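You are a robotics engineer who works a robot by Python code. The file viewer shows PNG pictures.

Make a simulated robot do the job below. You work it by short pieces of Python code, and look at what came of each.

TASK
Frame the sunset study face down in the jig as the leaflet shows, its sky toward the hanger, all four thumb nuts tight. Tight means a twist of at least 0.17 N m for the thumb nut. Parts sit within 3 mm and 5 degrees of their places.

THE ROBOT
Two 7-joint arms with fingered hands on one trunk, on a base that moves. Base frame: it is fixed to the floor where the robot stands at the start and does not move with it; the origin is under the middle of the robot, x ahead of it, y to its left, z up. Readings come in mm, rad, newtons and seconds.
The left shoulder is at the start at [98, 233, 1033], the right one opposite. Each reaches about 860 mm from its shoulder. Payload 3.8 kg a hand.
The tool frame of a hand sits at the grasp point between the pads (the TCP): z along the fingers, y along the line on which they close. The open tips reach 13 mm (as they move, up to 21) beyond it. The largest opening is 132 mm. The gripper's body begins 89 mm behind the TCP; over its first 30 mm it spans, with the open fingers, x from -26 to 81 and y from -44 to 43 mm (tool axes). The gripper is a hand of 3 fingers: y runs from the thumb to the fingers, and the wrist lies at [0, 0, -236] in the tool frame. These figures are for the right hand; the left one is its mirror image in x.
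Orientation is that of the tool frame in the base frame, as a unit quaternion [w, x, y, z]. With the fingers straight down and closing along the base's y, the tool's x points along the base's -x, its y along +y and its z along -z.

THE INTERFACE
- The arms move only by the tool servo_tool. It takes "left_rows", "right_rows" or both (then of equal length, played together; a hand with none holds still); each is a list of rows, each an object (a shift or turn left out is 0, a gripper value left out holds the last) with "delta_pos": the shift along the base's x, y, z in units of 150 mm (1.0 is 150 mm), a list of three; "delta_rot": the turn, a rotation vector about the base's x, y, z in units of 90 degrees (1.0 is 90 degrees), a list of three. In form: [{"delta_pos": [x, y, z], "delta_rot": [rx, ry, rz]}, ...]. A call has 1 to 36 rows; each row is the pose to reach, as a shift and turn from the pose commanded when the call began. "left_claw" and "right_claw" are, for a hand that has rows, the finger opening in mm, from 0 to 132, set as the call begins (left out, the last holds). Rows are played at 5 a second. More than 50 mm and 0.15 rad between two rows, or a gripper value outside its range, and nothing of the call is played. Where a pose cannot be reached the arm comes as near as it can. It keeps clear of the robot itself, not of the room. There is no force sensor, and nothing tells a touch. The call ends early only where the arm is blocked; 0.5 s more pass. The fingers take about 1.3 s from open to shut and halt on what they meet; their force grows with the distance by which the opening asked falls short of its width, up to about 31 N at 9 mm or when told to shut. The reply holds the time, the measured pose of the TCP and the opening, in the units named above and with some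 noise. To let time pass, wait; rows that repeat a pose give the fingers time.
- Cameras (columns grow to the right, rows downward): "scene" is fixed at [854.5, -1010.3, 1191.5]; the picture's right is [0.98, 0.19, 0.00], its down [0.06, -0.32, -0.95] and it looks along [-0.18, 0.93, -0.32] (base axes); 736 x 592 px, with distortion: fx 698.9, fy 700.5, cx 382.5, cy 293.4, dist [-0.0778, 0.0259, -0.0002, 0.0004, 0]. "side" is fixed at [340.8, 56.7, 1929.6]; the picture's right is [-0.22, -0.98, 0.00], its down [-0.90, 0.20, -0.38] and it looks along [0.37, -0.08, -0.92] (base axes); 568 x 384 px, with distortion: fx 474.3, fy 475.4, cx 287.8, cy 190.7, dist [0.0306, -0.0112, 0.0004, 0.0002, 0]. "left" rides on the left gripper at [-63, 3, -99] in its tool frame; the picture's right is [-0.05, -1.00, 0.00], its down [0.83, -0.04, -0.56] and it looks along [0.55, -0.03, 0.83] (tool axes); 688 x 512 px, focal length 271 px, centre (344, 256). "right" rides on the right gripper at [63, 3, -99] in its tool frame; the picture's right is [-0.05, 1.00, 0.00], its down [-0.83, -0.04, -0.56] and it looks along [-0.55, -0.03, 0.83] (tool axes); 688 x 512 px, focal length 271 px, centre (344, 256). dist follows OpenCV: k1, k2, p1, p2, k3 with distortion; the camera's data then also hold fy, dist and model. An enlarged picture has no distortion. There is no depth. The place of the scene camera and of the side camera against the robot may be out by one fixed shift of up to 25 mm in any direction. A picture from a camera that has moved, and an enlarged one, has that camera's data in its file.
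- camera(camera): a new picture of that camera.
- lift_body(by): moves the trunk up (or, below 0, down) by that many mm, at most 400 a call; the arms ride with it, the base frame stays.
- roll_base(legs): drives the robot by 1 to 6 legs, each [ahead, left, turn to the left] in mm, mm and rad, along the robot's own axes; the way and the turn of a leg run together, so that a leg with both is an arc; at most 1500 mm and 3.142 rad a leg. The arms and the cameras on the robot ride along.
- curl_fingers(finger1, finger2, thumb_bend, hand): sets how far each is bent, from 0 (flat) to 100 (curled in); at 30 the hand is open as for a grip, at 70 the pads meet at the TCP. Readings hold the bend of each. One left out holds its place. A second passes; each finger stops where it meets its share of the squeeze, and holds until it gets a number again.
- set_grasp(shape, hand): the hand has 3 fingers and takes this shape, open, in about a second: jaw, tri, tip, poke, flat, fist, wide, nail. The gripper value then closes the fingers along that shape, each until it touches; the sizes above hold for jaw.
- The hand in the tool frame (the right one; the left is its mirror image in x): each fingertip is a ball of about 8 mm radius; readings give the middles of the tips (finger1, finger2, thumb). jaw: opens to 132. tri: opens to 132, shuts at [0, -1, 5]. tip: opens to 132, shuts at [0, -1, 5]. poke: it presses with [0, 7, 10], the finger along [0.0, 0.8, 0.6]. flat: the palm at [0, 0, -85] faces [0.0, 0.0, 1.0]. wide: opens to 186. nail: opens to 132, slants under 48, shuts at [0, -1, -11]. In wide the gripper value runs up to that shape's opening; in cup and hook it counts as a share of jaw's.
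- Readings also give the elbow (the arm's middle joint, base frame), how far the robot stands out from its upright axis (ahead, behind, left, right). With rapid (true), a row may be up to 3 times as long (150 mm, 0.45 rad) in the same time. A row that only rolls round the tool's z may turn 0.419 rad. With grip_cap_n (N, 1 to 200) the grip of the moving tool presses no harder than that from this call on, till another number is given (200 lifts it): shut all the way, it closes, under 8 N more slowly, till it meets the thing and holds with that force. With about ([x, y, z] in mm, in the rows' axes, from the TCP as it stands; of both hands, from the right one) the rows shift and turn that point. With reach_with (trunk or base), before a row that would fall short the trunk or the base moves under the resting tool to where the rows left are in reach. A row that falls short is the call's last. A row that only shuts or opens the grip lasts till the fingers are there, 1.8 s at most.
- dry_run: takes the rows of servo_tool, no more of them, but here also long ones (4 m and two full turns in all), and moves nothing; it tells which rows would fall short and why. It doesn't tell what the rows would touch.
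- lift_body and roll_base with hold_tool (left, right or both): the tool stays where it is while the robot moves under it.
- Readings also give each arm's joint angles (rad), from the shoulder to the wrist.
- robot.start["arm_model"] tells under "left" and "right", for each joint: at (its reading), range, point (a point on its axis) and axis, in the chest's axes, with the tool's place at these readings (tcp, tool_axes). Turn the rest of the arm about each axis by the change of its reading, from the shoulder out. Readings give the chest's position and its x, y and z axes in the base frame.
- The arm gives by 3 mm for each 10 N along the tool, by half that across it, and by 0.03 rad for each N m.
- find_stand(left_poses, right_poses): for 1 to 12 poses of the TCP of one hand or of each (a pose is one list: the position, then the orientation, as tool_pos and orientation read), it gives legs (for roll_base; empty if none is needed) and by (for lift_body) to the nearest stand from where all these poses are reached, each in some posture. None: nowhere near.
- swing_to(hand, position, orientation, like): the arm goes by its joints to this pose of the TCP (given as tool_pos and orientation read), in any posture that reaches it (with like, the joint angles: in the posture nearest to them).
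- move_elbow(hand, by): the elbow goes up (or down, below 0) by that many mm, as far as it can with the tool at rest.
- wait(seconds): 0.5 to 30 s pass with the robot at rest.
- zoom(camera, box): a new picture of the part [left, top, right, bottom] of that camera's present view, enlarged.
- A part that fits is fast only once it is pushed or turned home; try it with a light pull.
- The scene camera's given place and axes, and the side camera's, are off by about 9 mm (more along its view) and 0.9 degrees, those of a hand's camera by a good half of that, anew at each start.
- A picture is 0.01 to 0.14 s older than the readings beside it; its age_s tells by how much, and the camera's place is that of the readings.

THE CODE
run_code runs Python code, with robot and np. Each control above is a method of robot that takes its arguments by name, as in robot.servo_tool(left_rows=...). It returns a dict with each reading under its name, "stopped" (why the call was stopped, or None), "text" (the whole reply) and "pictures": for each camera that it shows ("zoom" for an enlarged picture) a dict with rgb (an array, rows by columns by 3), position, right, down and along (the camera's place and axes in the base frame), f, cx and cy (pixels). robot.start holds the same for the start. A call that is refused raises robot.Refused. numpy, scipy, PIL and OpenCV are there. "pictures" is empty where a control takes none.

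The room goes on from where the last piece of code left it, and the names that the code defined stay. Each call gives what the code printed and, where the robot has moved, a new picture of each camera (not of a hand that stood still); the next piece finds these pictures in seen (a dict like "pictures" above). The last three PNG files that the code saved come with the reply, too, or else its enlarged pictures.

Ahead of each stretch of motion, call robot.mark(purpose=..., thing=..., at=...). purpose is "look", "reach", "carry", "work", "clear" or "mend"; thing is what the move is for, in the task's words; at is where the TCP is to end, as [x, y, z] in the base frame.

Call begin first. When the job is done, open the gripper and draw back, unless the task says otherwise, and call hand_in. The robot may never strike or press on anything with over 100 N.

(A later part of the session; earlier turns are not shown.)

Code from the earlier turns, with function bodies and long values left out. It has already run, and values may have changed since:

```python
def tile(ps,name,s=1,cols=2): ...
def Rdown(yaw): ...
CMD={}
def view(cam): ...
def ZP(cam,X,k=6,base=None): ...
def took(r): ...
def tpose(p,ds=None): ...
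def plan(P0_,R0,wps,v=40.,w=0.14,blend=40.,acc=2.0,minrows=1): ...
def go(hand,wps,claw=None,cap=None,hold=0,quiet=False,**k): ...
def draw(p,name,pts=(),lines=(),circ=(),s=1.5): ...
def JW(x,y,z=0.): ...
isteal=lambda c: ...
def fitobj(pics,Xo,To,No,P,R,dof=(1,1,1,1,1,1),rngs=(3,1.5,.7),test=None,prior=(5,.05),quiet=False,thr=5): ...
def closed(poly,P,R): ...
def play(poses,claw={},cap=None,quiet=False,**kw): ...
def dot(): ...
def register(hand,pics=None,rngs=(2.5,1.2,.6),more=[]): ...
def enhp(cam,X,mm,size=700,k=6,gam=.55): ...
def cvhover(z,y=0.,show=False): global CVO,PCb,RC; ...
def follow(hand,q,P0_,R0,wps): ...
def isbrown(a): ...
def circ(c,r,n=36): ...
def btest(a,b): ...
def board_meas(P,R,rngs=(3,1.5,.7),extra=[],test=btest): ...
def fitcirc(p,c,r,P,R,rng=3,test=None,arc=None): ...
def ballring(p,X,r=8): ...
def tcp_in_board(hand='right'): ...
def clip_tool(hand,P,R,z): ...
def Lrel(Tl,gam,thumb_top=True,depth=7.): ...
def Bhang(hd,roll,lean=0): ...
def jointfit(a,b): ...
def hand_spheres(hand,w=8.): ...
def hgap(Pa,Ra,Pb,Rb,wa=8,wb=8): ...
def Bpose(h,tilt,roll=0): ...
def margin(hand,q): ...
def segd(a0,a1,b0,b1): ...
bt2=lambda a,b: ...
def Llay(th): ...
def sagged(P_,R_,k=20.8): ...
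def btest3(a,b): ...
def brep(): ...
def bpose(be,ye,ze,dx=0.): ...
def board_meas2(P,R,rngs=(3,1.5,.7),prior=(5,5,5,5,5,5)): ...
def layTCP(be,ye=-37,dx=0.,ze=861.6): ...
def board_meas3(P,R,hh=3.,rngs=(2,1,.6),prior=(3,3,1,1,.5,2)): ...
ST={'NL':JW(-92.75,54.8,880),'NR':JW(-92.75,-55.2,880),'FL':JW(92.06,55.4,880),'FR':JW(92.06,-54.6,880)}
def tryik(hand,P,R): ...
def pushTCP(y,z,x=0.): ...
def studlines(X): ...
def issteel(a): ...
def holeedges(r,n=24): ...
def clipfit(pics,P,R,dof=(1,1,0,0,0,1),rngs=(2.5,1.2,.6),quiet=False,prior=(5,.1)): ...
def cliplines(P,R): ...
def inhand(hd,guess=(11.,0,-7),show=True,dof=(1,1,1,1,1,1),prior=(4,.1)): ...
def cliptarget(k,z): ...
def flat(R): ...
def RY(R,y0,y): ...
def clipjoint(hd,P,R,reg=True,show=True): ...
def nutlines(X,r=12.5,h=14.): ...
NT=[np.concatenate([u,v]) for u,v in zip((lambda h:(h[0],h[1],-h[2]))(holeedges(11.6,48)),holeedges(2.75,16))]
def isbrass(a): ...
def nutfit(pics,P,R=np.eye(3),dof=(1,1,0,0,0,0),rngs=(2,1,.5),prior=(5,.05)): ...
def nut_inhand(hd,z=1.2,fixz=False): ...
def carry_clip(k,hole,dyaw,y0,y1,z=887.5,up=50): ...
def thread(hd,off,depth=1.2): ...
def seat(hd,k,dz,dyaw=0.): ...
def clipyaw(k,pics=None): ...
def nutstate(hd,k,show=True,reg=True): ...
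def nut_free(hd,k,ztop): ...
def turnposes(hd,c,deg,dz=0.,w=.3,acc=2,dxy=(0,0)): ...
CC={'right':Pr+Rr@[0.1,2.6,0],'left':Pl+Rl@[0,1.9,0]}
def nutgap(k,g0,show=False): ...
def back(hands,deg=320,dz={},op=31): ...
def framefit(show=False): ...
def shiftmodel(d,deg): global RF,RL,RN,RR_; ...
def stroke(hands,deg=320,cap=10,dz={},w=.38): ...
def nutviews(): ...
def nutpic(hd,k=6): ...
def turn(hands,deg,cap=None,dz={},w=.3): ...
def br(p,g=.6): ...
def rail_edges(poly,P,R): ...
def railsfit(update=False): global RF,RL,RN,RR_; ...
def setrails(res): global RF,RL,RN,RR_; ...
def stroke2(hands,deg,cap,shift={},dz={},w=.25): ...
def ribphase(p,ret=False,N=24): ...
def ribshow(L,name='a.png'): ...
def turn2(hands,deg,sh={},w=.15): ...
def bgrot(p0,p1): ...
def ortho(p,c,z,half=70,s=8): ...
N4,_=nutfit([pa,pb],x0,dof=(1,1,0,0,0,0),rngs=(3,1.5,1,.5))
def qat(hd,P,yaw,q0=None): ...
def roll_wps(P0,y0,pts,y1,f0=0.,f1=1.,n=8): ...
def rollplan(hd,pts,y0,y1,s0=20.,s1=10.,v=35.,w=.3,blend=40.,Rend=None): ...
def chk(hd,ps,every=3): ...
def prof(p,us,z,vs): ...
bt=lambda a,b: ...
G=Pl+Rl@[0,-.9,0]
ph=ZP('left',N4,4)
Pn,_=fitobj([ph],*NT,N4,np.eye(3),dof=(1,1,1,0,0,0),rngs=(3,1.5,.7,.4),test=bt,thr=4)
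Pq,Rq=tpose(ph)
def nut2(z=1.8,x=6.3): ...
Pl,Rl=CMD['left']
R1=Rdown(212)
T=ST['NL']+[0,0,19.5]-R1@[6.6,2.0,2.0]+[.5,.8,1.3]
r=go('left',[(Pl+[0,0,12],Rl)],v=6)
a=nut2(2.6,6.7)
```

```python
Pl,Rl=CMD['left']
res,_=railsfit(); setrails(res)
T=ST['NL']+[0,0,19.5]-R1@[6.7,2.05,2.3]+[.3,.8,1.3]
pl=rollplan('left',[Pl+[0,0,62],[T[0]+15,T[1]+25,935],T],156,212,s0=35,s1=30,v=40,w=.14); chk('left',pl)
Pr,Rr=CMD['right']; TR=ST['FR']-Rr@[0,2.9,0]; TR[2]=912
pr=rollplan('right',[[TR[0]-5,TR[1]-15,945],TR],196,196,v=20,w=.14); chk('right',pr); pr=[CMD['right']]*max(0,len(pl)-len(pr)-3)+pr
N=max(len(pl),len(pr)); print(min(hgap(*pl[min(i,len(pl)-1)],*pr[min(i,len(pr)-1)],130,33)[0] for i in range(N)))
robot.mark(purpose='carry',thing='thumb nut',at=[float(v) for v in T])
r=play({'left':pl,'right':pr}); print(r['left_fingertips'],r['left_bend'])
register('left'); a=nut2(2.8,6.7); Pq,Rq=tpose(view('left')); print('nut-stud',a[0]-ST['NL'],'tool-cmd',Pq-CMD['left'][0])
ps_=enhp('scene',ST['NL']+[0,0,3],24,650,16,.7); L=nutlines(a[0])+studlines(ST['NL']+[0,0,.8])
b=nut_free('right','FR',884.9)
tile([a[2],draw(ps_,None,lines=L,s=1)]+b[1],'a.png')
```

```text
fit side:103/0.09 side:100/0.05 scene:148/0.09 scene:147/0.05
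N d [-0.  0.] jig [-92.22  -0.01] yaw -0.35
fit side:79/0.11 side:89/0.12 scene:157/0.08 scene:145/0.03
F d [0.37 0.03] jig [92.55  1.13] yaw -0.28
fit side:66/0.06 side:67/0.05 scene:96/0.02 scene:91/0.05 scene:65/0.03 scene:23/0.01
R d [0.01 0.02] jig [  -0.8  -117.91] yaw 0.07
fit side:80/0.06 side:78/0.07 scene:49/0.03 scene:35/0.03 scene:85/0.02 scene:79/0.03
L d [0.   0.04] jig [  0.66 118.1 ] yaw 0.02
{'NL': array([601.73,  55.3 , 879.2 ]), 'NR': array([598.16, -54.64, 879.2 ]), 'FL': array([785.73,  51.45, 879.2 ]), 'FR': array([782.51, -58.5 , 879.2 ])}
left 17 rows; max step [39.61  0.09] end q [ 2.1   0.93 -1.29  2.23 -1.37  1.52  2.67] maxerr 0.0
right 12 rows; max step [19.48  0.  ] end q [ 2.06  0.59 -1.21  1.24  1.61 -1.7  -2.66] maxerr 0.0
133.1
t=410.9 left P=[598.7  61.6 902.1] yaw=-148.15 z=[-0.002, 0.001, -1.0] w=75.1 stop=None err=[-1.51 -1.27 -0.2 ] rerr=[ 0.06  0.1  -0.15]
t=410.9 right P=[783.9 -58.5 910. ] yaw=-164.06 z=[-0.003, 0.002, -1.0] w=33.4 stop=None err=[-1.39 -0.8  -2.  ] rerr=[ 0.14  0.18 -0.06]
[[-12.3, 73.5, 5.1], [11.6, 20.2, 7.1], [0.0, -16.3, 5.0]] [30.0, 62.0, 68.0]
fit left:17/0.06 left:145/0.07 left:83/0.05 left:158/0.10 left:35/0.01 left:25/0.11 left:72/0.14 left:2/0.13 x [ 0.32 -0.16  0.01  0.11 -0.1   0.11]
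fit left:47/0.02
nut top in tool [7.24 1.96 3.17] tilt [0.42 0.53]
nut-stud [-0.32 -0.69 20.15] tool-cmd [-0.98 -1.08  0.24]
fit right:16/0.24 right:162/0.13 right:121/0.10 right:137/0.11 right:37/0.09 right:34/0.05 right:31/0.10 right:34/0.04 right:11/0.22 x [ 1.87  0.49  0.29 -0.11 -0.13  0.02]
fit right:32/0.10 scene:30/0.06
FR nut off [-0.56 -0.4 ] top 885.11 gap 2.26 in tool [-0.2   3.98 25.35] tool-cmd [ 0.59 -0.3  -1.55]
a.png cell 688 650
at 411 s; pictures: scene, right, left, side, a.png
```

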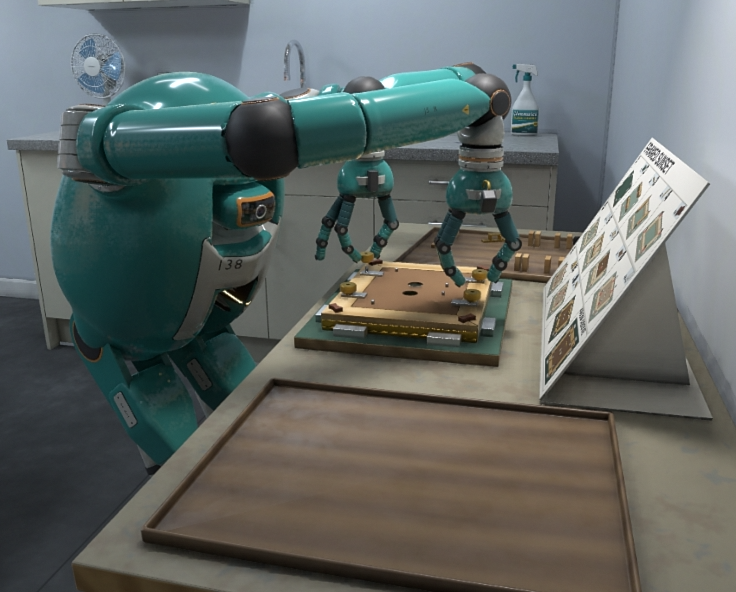

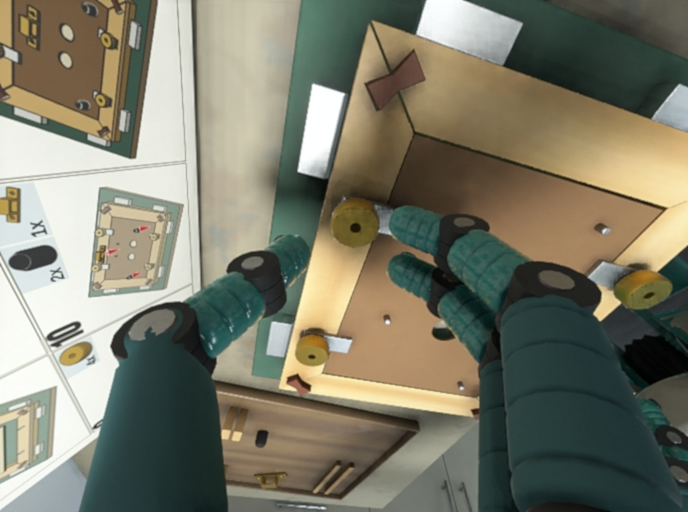

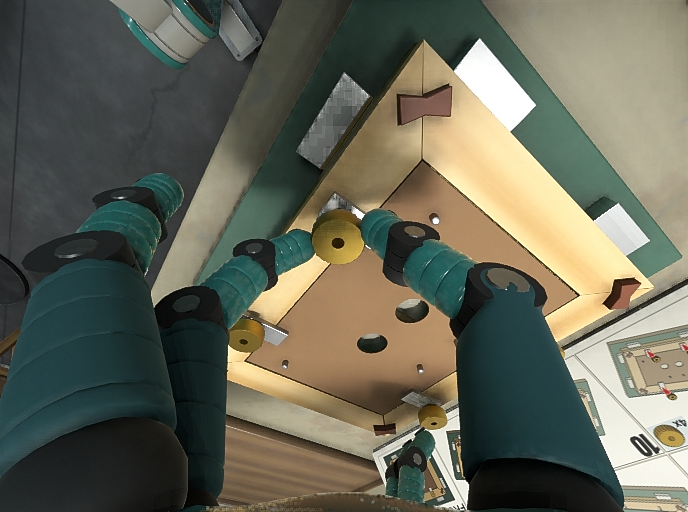

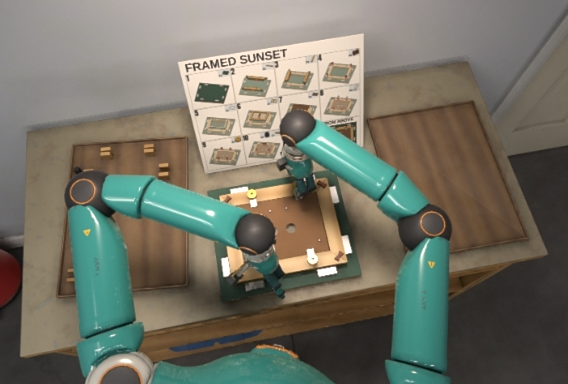

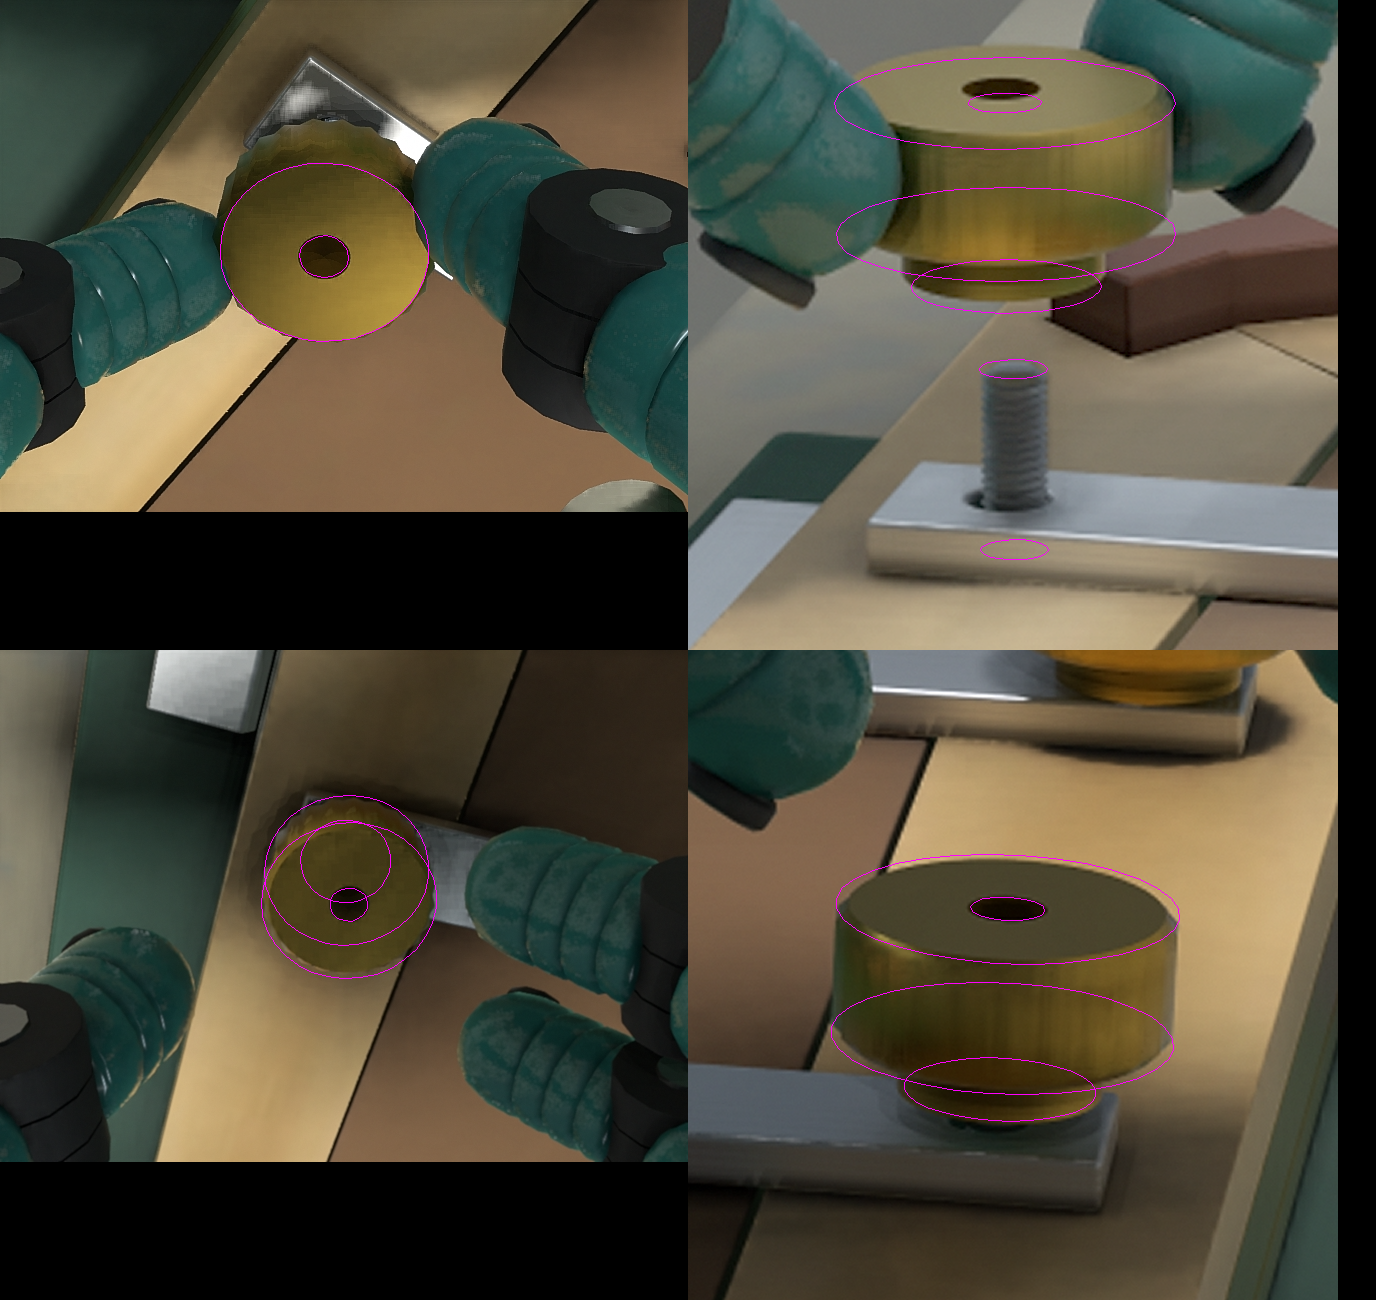

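```python
p0=view('left'); ph=ZP('left',a[0],4,p0); ps_=enhp('scene',a[0]-[0,0,5],24,650,16,1.)
Pn,_=nutfit([ph,ps_],a[0]+[-.3,.5,1],dof=(1,1,1,0,0,0),rngs=(1.5,.8,.4)); off=Pn-ST['NL']; print(off)
assert np.abs(off[:2]).max()<1.6
P_,R_=CMD['left']; dz=Pn[2]-886.2; n=9
pl=[(P_+[-off[0]*min(1,(i+1)/2),-off[1]*min(1,(i+1)/2),-dz*(i+.5)/(n-.5)],R_) for i in range(n)]
Pr,Rr=CMD['right']; G=Pr+Rr@[0,.9,0]; G[2]=887.9
pr=plan(Pr,Rr,[(G,Rr)],v=4)
robot.mark(purpose='carry',thing='thumb nut',at=[float(v) for v in pl[-1][0]])
r=play({'left':pl,'right':pr},{'right':31}); print(r['left_fingertips'],r['left_bend'],r['left_shape'])
register('left'); a=nut2(2.8,6.7); Pq,Rq=tpose(view('left')); print('nut-stud',a[0]-ST['NL'],'tool-cmd',Pq-CMD['left'][0])
g,i1=nutgap('NL',3.3)
b=nut_free('right','FR',884.9)
tile([a[2],i1]+b[1],'a.png')
```

```text
fit left:49/0.12 scene:48/0.12
[-0.67 -0.29 21.04]
t=413.0 left P=[599.1  63.3 887.9] yaw=-148.15 z=[-0.002, 0.001, -1.0] w=75.5 stop=None err=[-1.78  0.14 -0.36] rerr=[ 0.06  0.1  -0.15]
t=413.0 right P=[784.4 -58.5 888.9] yaw=-164.06 z=[-0.003, 0.002, -1.0] w=30.7 stop=None err=[-0.03 -0.55  1.  ] rerr=[ 0.14  0.18 -0.06]
[[-12.3, 73.5, 5.1], [11.6, 20.2, 7.1], [0.1, -16.5, 6.1]] [30.0, 62.0, 68.0] fingers
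fit left:14/0.08 left:116/0.08 left:79/0.04 left:168/0.12 left:30/0.02 left:27/0.12 left:63/0.13 left:3/0.06 left:8/0.14 x [ 1.31 -1.16  0.2   0.12  0.02  0.09]
fit left:42/0.03
nut top in tool [7.07 1.88 2.68] tilt [-0.3  -0.26]
nut-stud [ 0.36 -0.36  5.89] tool-cmd [-0.94 -1.22 -0.49]
NL gap 2.97 dx 0.02
fit right:6/0.13 right:123/0.07 right:125/0.10 right:122/0.08 right:29/0.41 right:32/0.05 right:14/0.17 right:34/0.05 right:15/0.19 x [ 1.29  0.42 -0.45 -0.18 -0.07  0.03]
fit right:45/0.06 scene:35/0.03
FR nut off [-0.51 -0.44] top 885.14 gap 2.29 in tool [-0.38  3.48  2.84] tool-cmd [ 1.03 -0.4   0.07]
a.png cell 700 700
at 413 s; pictures: scene, right, left, side, a.png
```

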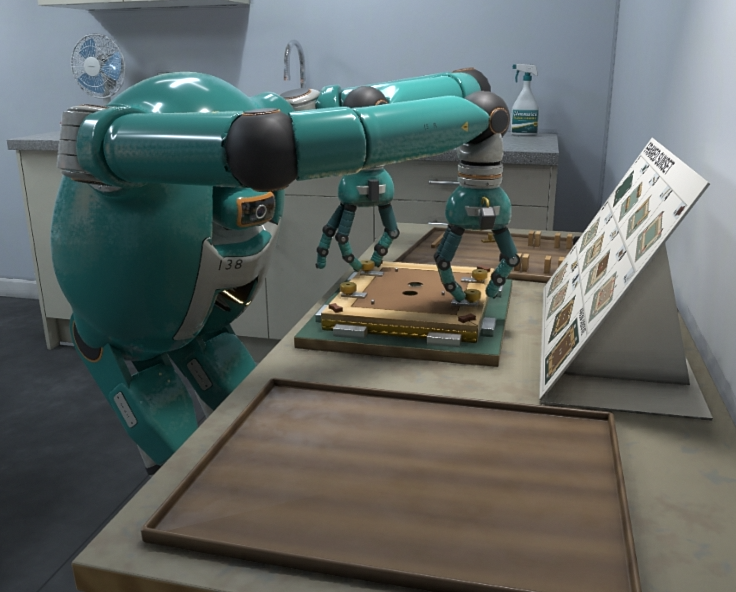

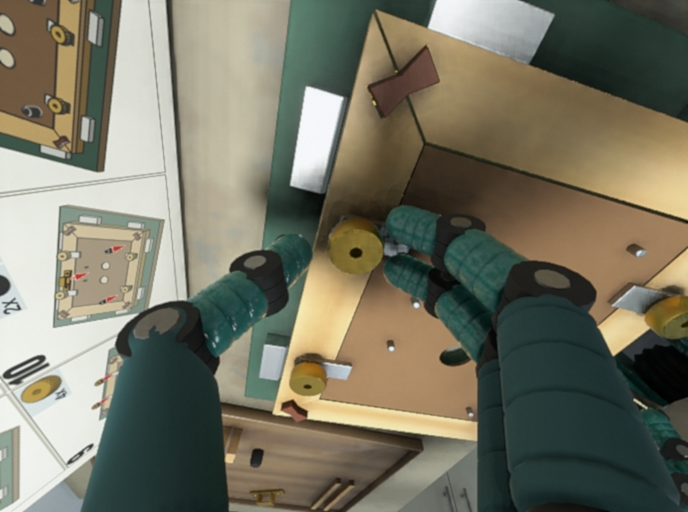

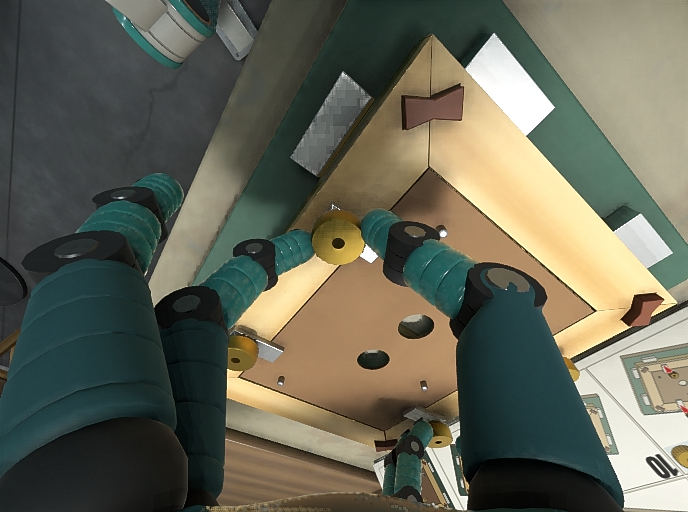

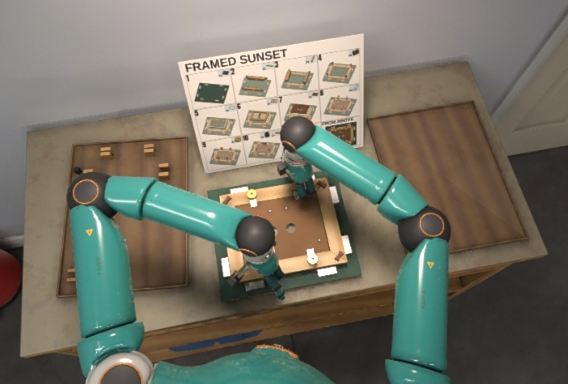

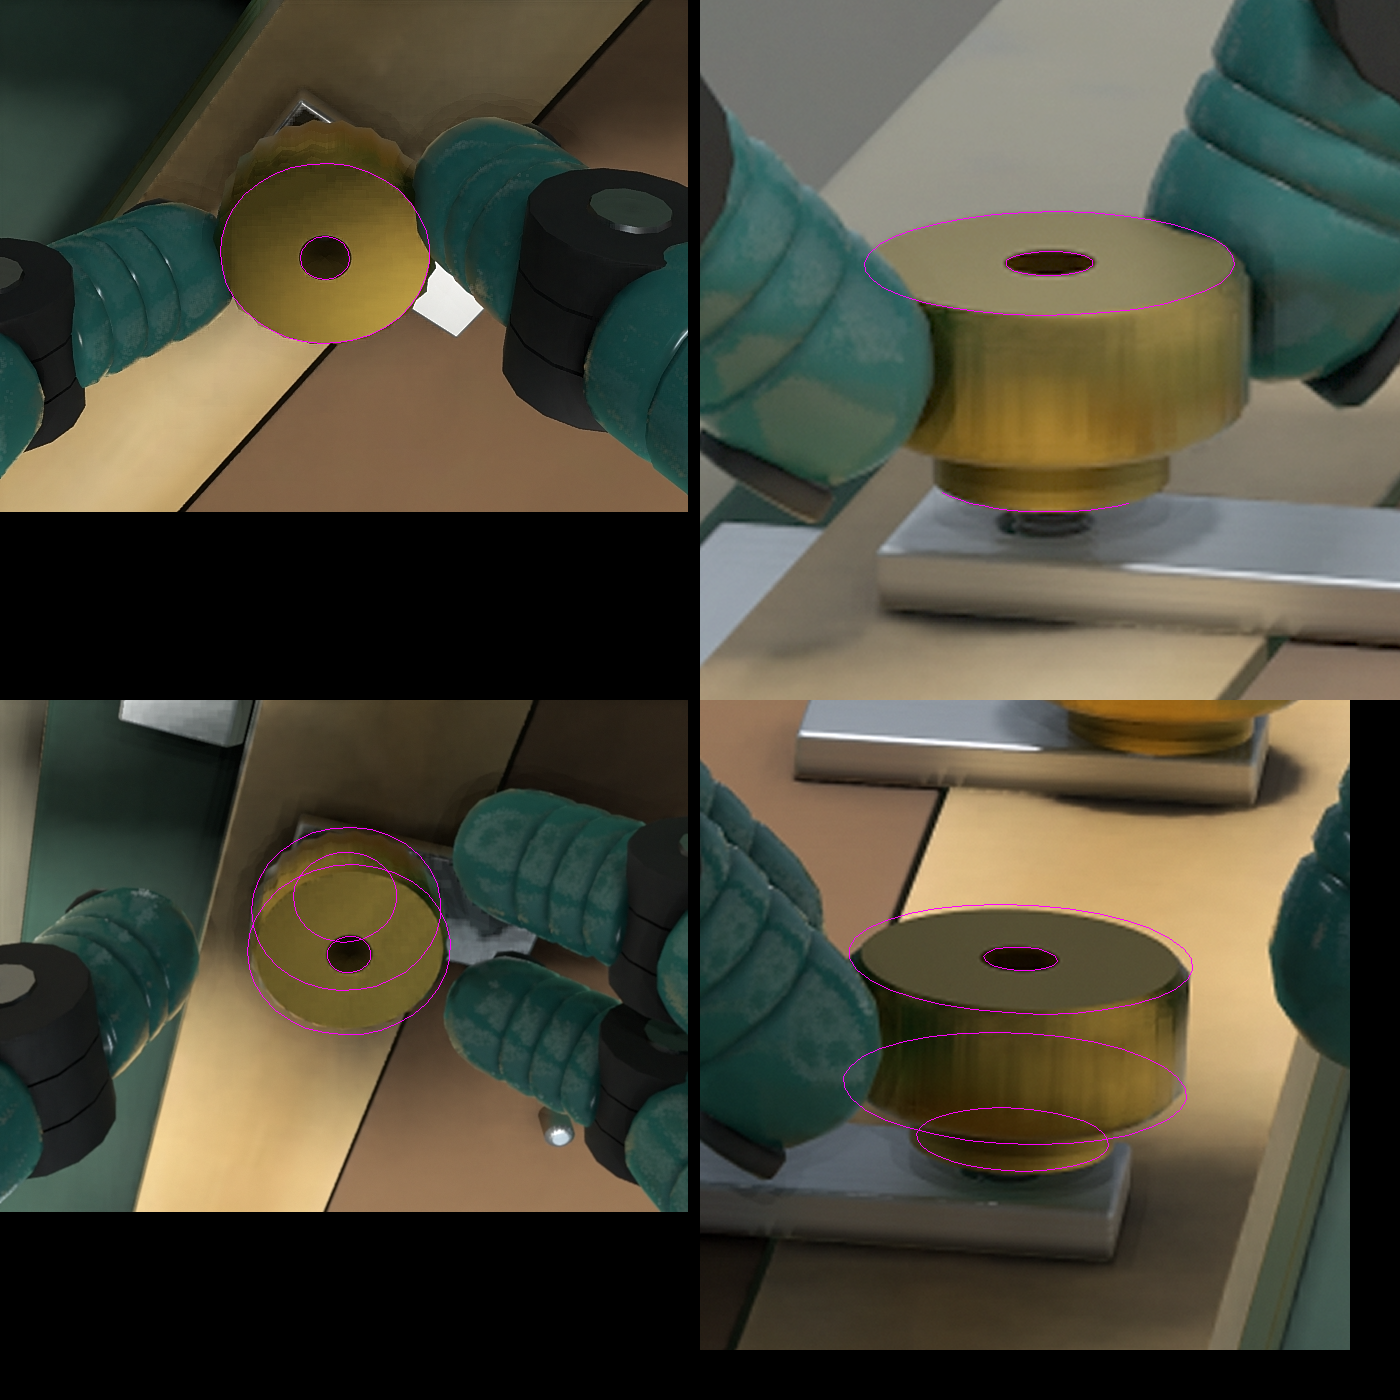

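```python
P_,R_=CMD['left']; P1=P_+R_@[6.7,.2,0]+[0,0,-.7]
robot.mark(purpose='reach',thing='thumb nut',at=[float(v) for v in P1])
r=play({'left':[(P_,R_)]*2+[(P_+(P1-P_)*f,R_) for f in(.3,.75,1)]},{'left':32}); print(r['left_fingertips'],r['left_bend'],r['left_shape'])
a=nut_free('left','NL',885.8); b=nut_free('right','FR',884.9)
tile(a[1]+b[1],'a.png')
```

```text
t=414.5 left P=[602.5  58.  886.6] yaw=-148.15 z=[-0.002, 0.005, -1.0] w=18.7 stop=None err=[-1.76  0.63 -0.96] rerr=[ 0.31  0.09 -0.15]
[[-12.0, 30.4, 6.1], [12.7, 20.2, 6.3], [0.1, -16.5, 6.1]] [56.0, 63.0, 67.0] tri
fit left:11/0.10 left:114/0.08 left:78/0.04 left:161/0.10 left:27/0.04 left:28/0.11 left:67/0.14 left:4/0.17 x [ 0.93 -0.35 -0.25  0.01 -0.04  0.04]
fit left:43/0.09 scene:40/0.06
NL nut off [-0.   -0.11] top 885.76 gap 2.91 in tool [0.88 2.82 0.98] tool-cmd [-0.6   0.06 -0.81]
fit right:7/0.14 right:113/0.09 right:124/0.09 right:124/0.08 right:31/0.40 right:32/0.07 right:13/0.18 right:34/0.06 right:15/0.20 x [ 1.27  0.53 -0.56 -0.2  -0.09  0.01]
fit right:42/0.06 scene:36/0.03
FR nut off [-0.55 -0.37] top 885.12 gap 2.27 in tool [-0.12  3.58  2.75] tool-cmd [ 1.01 -0.05 -0.04]
a.png cell 688 650
at 415 s; pictures: scene, left, side, a.png
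```

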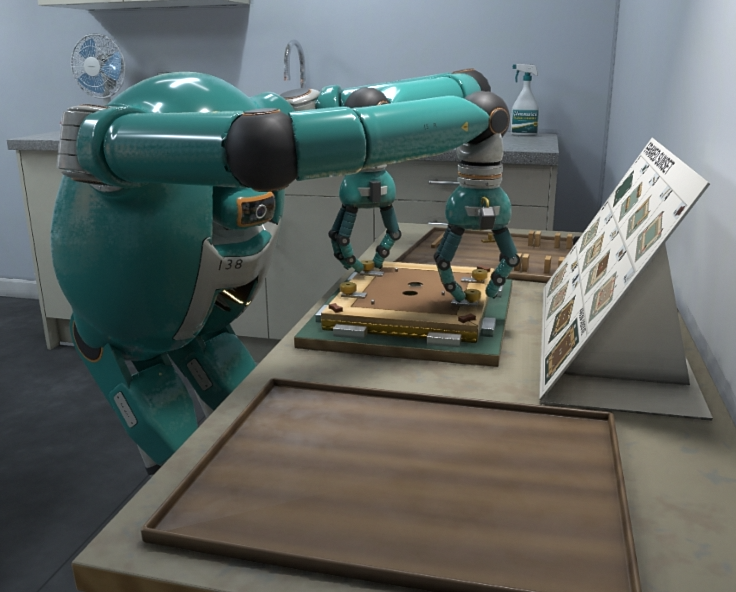

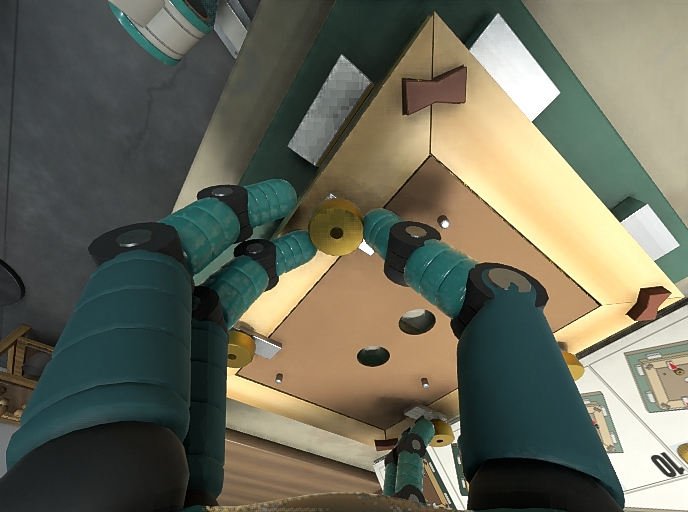

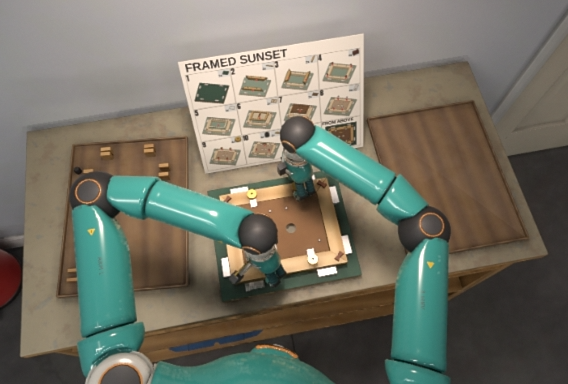

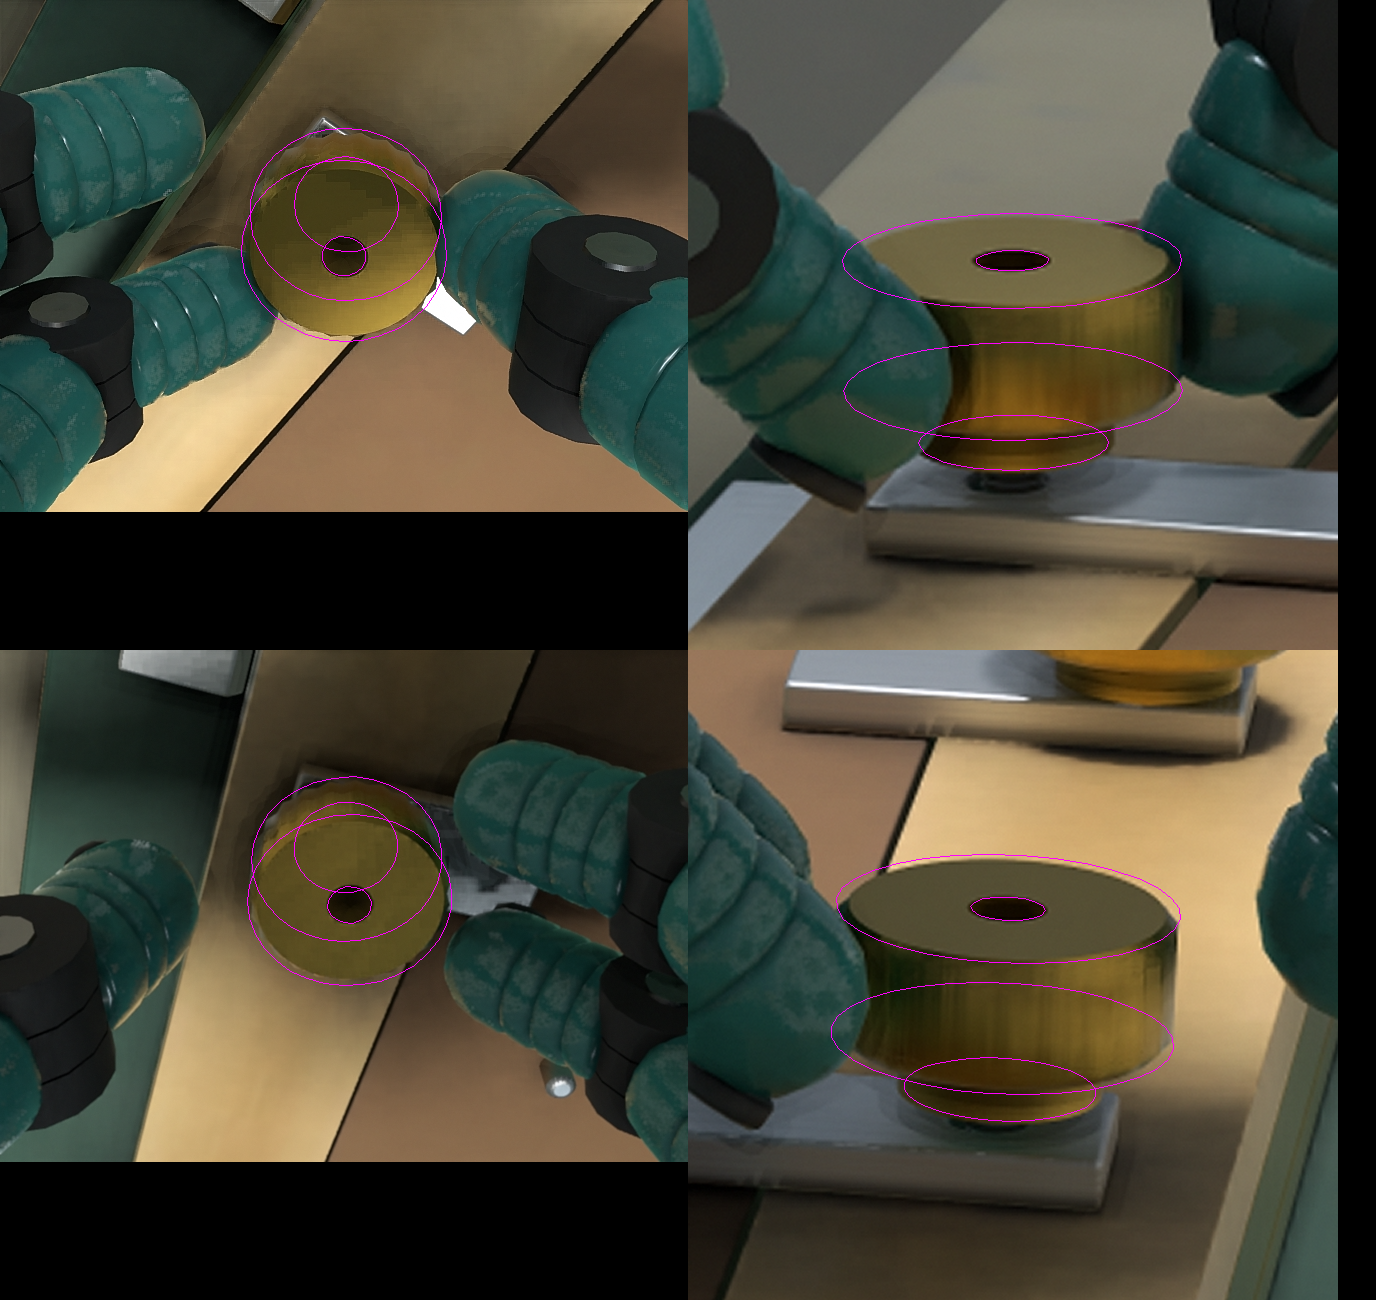

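```python
P_,R_=CMD['left']; P1=P_+R_@[.7,.7,0]; CC['left']=P1+R_@[0,2.0,0]; print(CC['left'],ST['NL'])
old=CMD['left']; CMD['left']=(P1+[0,0,-.4],R_); ps=[(P1,R_)]*3+[CMD['left']]+turnposes('left',CC['left'],-320,-.7,w=.38); CMD['left']=old; chk('left',ps)
print(min(hgap(*p,*CMD['right'],18,31)[0] for p in ps))
robot.mark(purpose='work',thing='thumb nuts',at=[float(v) for v in ps[-1][0]])
r=play({'left':ps},{'left':0},10); print(r['left_fingertips'],r['left_joint angles'])
KK={'right':'FR','left':'NL'}
a=nutstate('left','NL',show=False); g,i1=nutgap('NL',2.2)
tile([a[2],i1],'a.png')
```

```text
[602.34  55.35 887.56] [601.73  55.3  879.2 ]
left 21 rows; max step [0.99 0.37] end q [ 1.88  0.85 -1.11  2.21 -1.49  1.69 -2.9 ] maxerr 0.0
86.7
t=419.2 left P=[601.9  59.7 884.9] yaw=-108.30 z=[-0.006, 0.003, -1.0] w=19.4 stop=None err=[-1.06  2.45 -1.56] rerr=[ 0.17  0.32 -0.3 ]
[[-12.0, 25.9, 4.3], [11.7, 19.9, 5.1], [0.4, -13.2, 3.8]] [1.883, 0.846, -1.105, 2.217, -1.478, 1.693, -2.899]
fit left:21/0.65 left:44/0.24 left:85/0.15 left:87/0.07 left:14/0.66 left:42/0.08 left:47/0.14 x [-0.04 -0.87  0.31  0.32  0.35  0.26]
fit left:48/0.05
left nut top in tool [0.69 4.97 0.77] tilt [-0.45 -0.15]
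nut-stud [-0.2  -1.44  5.63] tool-cmd [-0.54  1.54 -0.84]
NL gap 1.15 dx 0.73
a.png cell 700 700
at 419 s; pictures: scene, left, side, a.png
```

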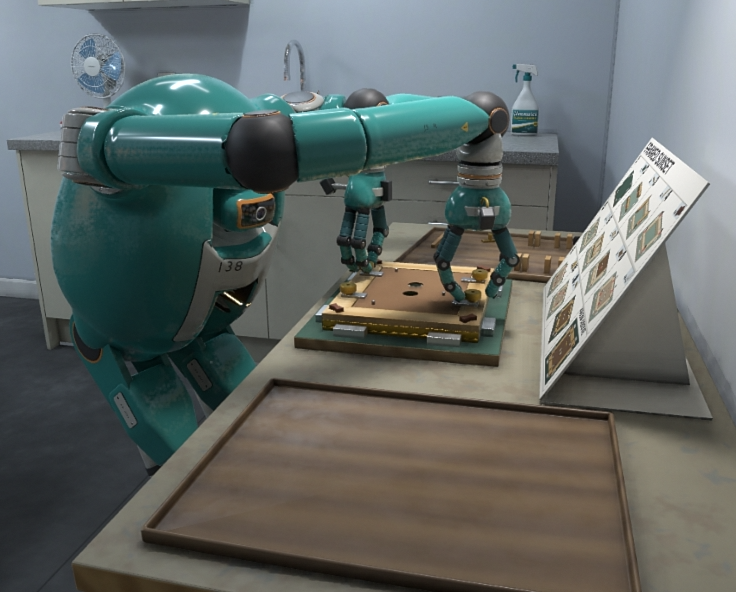

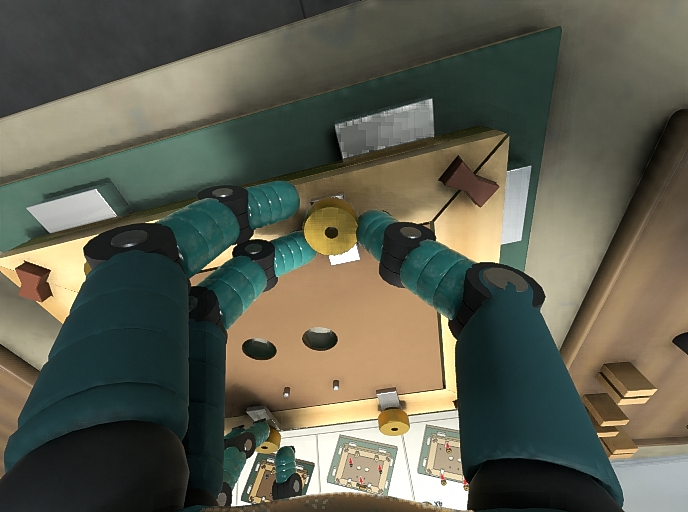

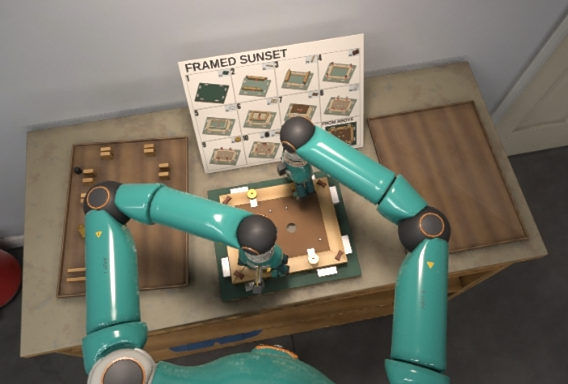

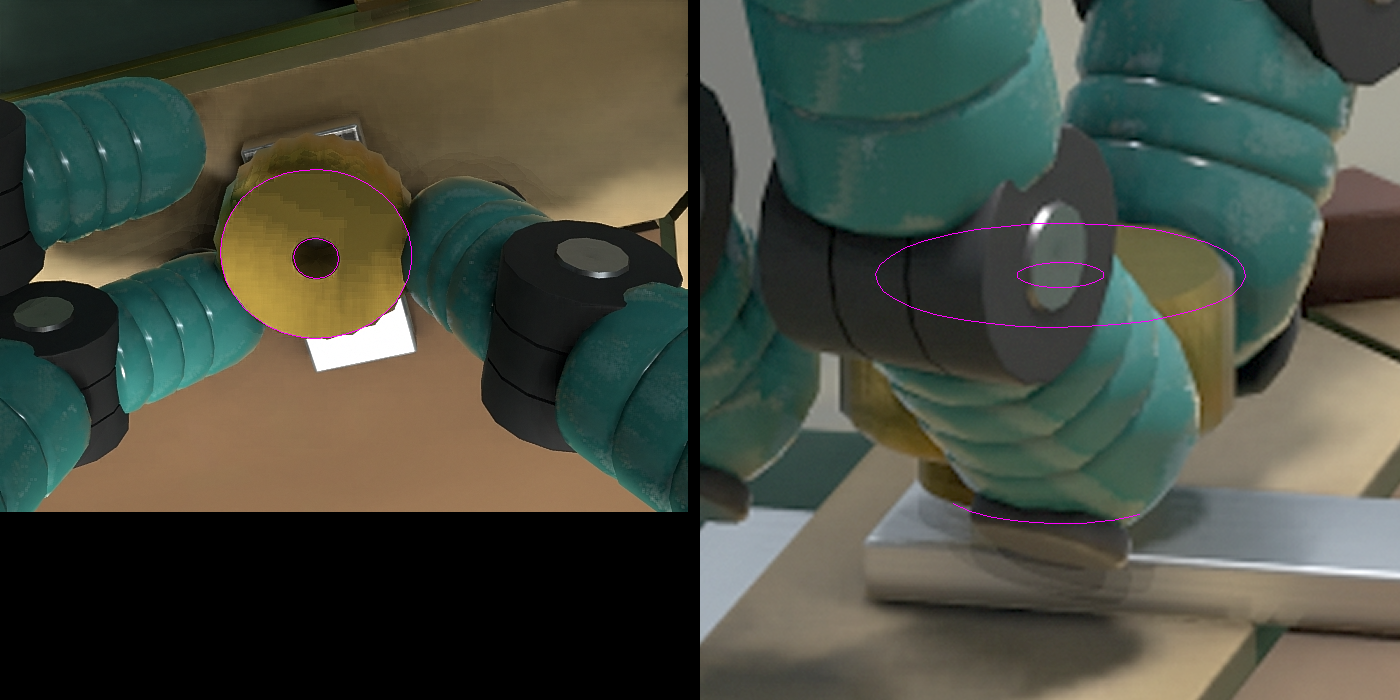

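```python
P_,R_=CMD['left']; old=CMD['left']; CMD['left']=(P_+[0,0,1.2],R_); ps=[old,old,CMD['left']]+turnposes('left',CC['left'],320,-.6,w=.41,acc=1.5); CMD['left']=old
r=play({'left':ps},{'left':38}); print(r['left_fingertips'],r['left_bend'])
res,ims=railsfit(); setrails(res)
g,i1=nutgap('NL',2.2); g,i2=nutgap('FR',2.2)
a=nut_free('left','NL',885.); b=nut_free('right','FR',885.)
tile([i1,a[1][0],enhp('scene',JW(-80,105,866),35,700,12,.8),enhp('side',JW(-80,105,866),35,700,6,.8)],'a.png'); tile(ims[4:],'b.png')
```

```text
t=424.5 left P=[602.5  55.8 885.7] yaw=-148.00 z=[-0.002, 0.001, -1.0] w=37.6 stop=None err=[-1.54 -0.61 -1.36] rerr=[0.06 0.1  0.  ]
[[-12.1, 26.8, 5.3], [11.9, 26.6, 6.3], [0.3, -27.7, 4.1]] [59.0, 58.0, 59.0]
fit side:104/0.07 side:39/0.11 scene:113/0.09 scene:107/0.04
N d [-0.03 -1.53] jig [-92.21  -1.54] yaw 0.16
fit side:54/0.10 side:88/0.06 scene:85/0.14 scene:68/0.09
F d [0.53 0.07] jig [93.08  1.22] yaw -0.03
fit side:65/0.08 side:57/0.07 scene:94/0.05 scene:93/0.06 scene:64/0.04 scene:24/0.09
R d [ 1.96 -0.07] jig [   1.16 -117.93] yaw 0.18
fit side:53/0.05 side:14/0.03 scene:29/0.02 scene:34/0.06 scene:56/0.03 scene:68/0.04
L d [ 1.98 -0.58] jig [  2.65 117.58] yaw 0.32
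{'NL': array([601.2 ,  53.79, 879.2 ]), 'NR': array([598.62, -56.18, 879.2 ]), 'FL': array([786.02,  51.54, 879.2 ]), 'FR': array([783.27, -58.43, 879.2 ])}
NL gap 2.27 dx 0.13
FR gap 2.0 dx -0.66
fit left:11/0.04 left:129/0.05 left:91/0.02 left:144/0.06 left:28/0.01 left:27/0.09 left:70/0.10 left:3/0.01 x [ 0.9  -0.7   0.45  0.08 -0.16 -0.04]
fit left:33/0.09 scene:50/0.05
NL nut off [0.1  0.02] top 885.11 gap 2.26 in tool [0.09 3.25 0.74] tool-cmd [-0.03 -0.8  -1.21]
fit right:7/0.07 right:125/0.07 right:123/0.10 right:127/0.14 right:25/0.28 right:32/0.05 right:13/0.21 right:34/0.05 right:15/0.21 x [ 1.53  0.1   0.13 -0.22 -0.17  0.1 ]
fit right:43/0.06 scene:37/0.05
FR nut off [-0.6  -0.78] top 885.14 gap 2.29 in tool [0.45 2.52 2.29] tool-cmd [ 0.55 -0.14 -0.48]
a.png cell 700 700
b.png cell 736 589
at 425 s; pictures: scene, left, side, a.png, b.png
```

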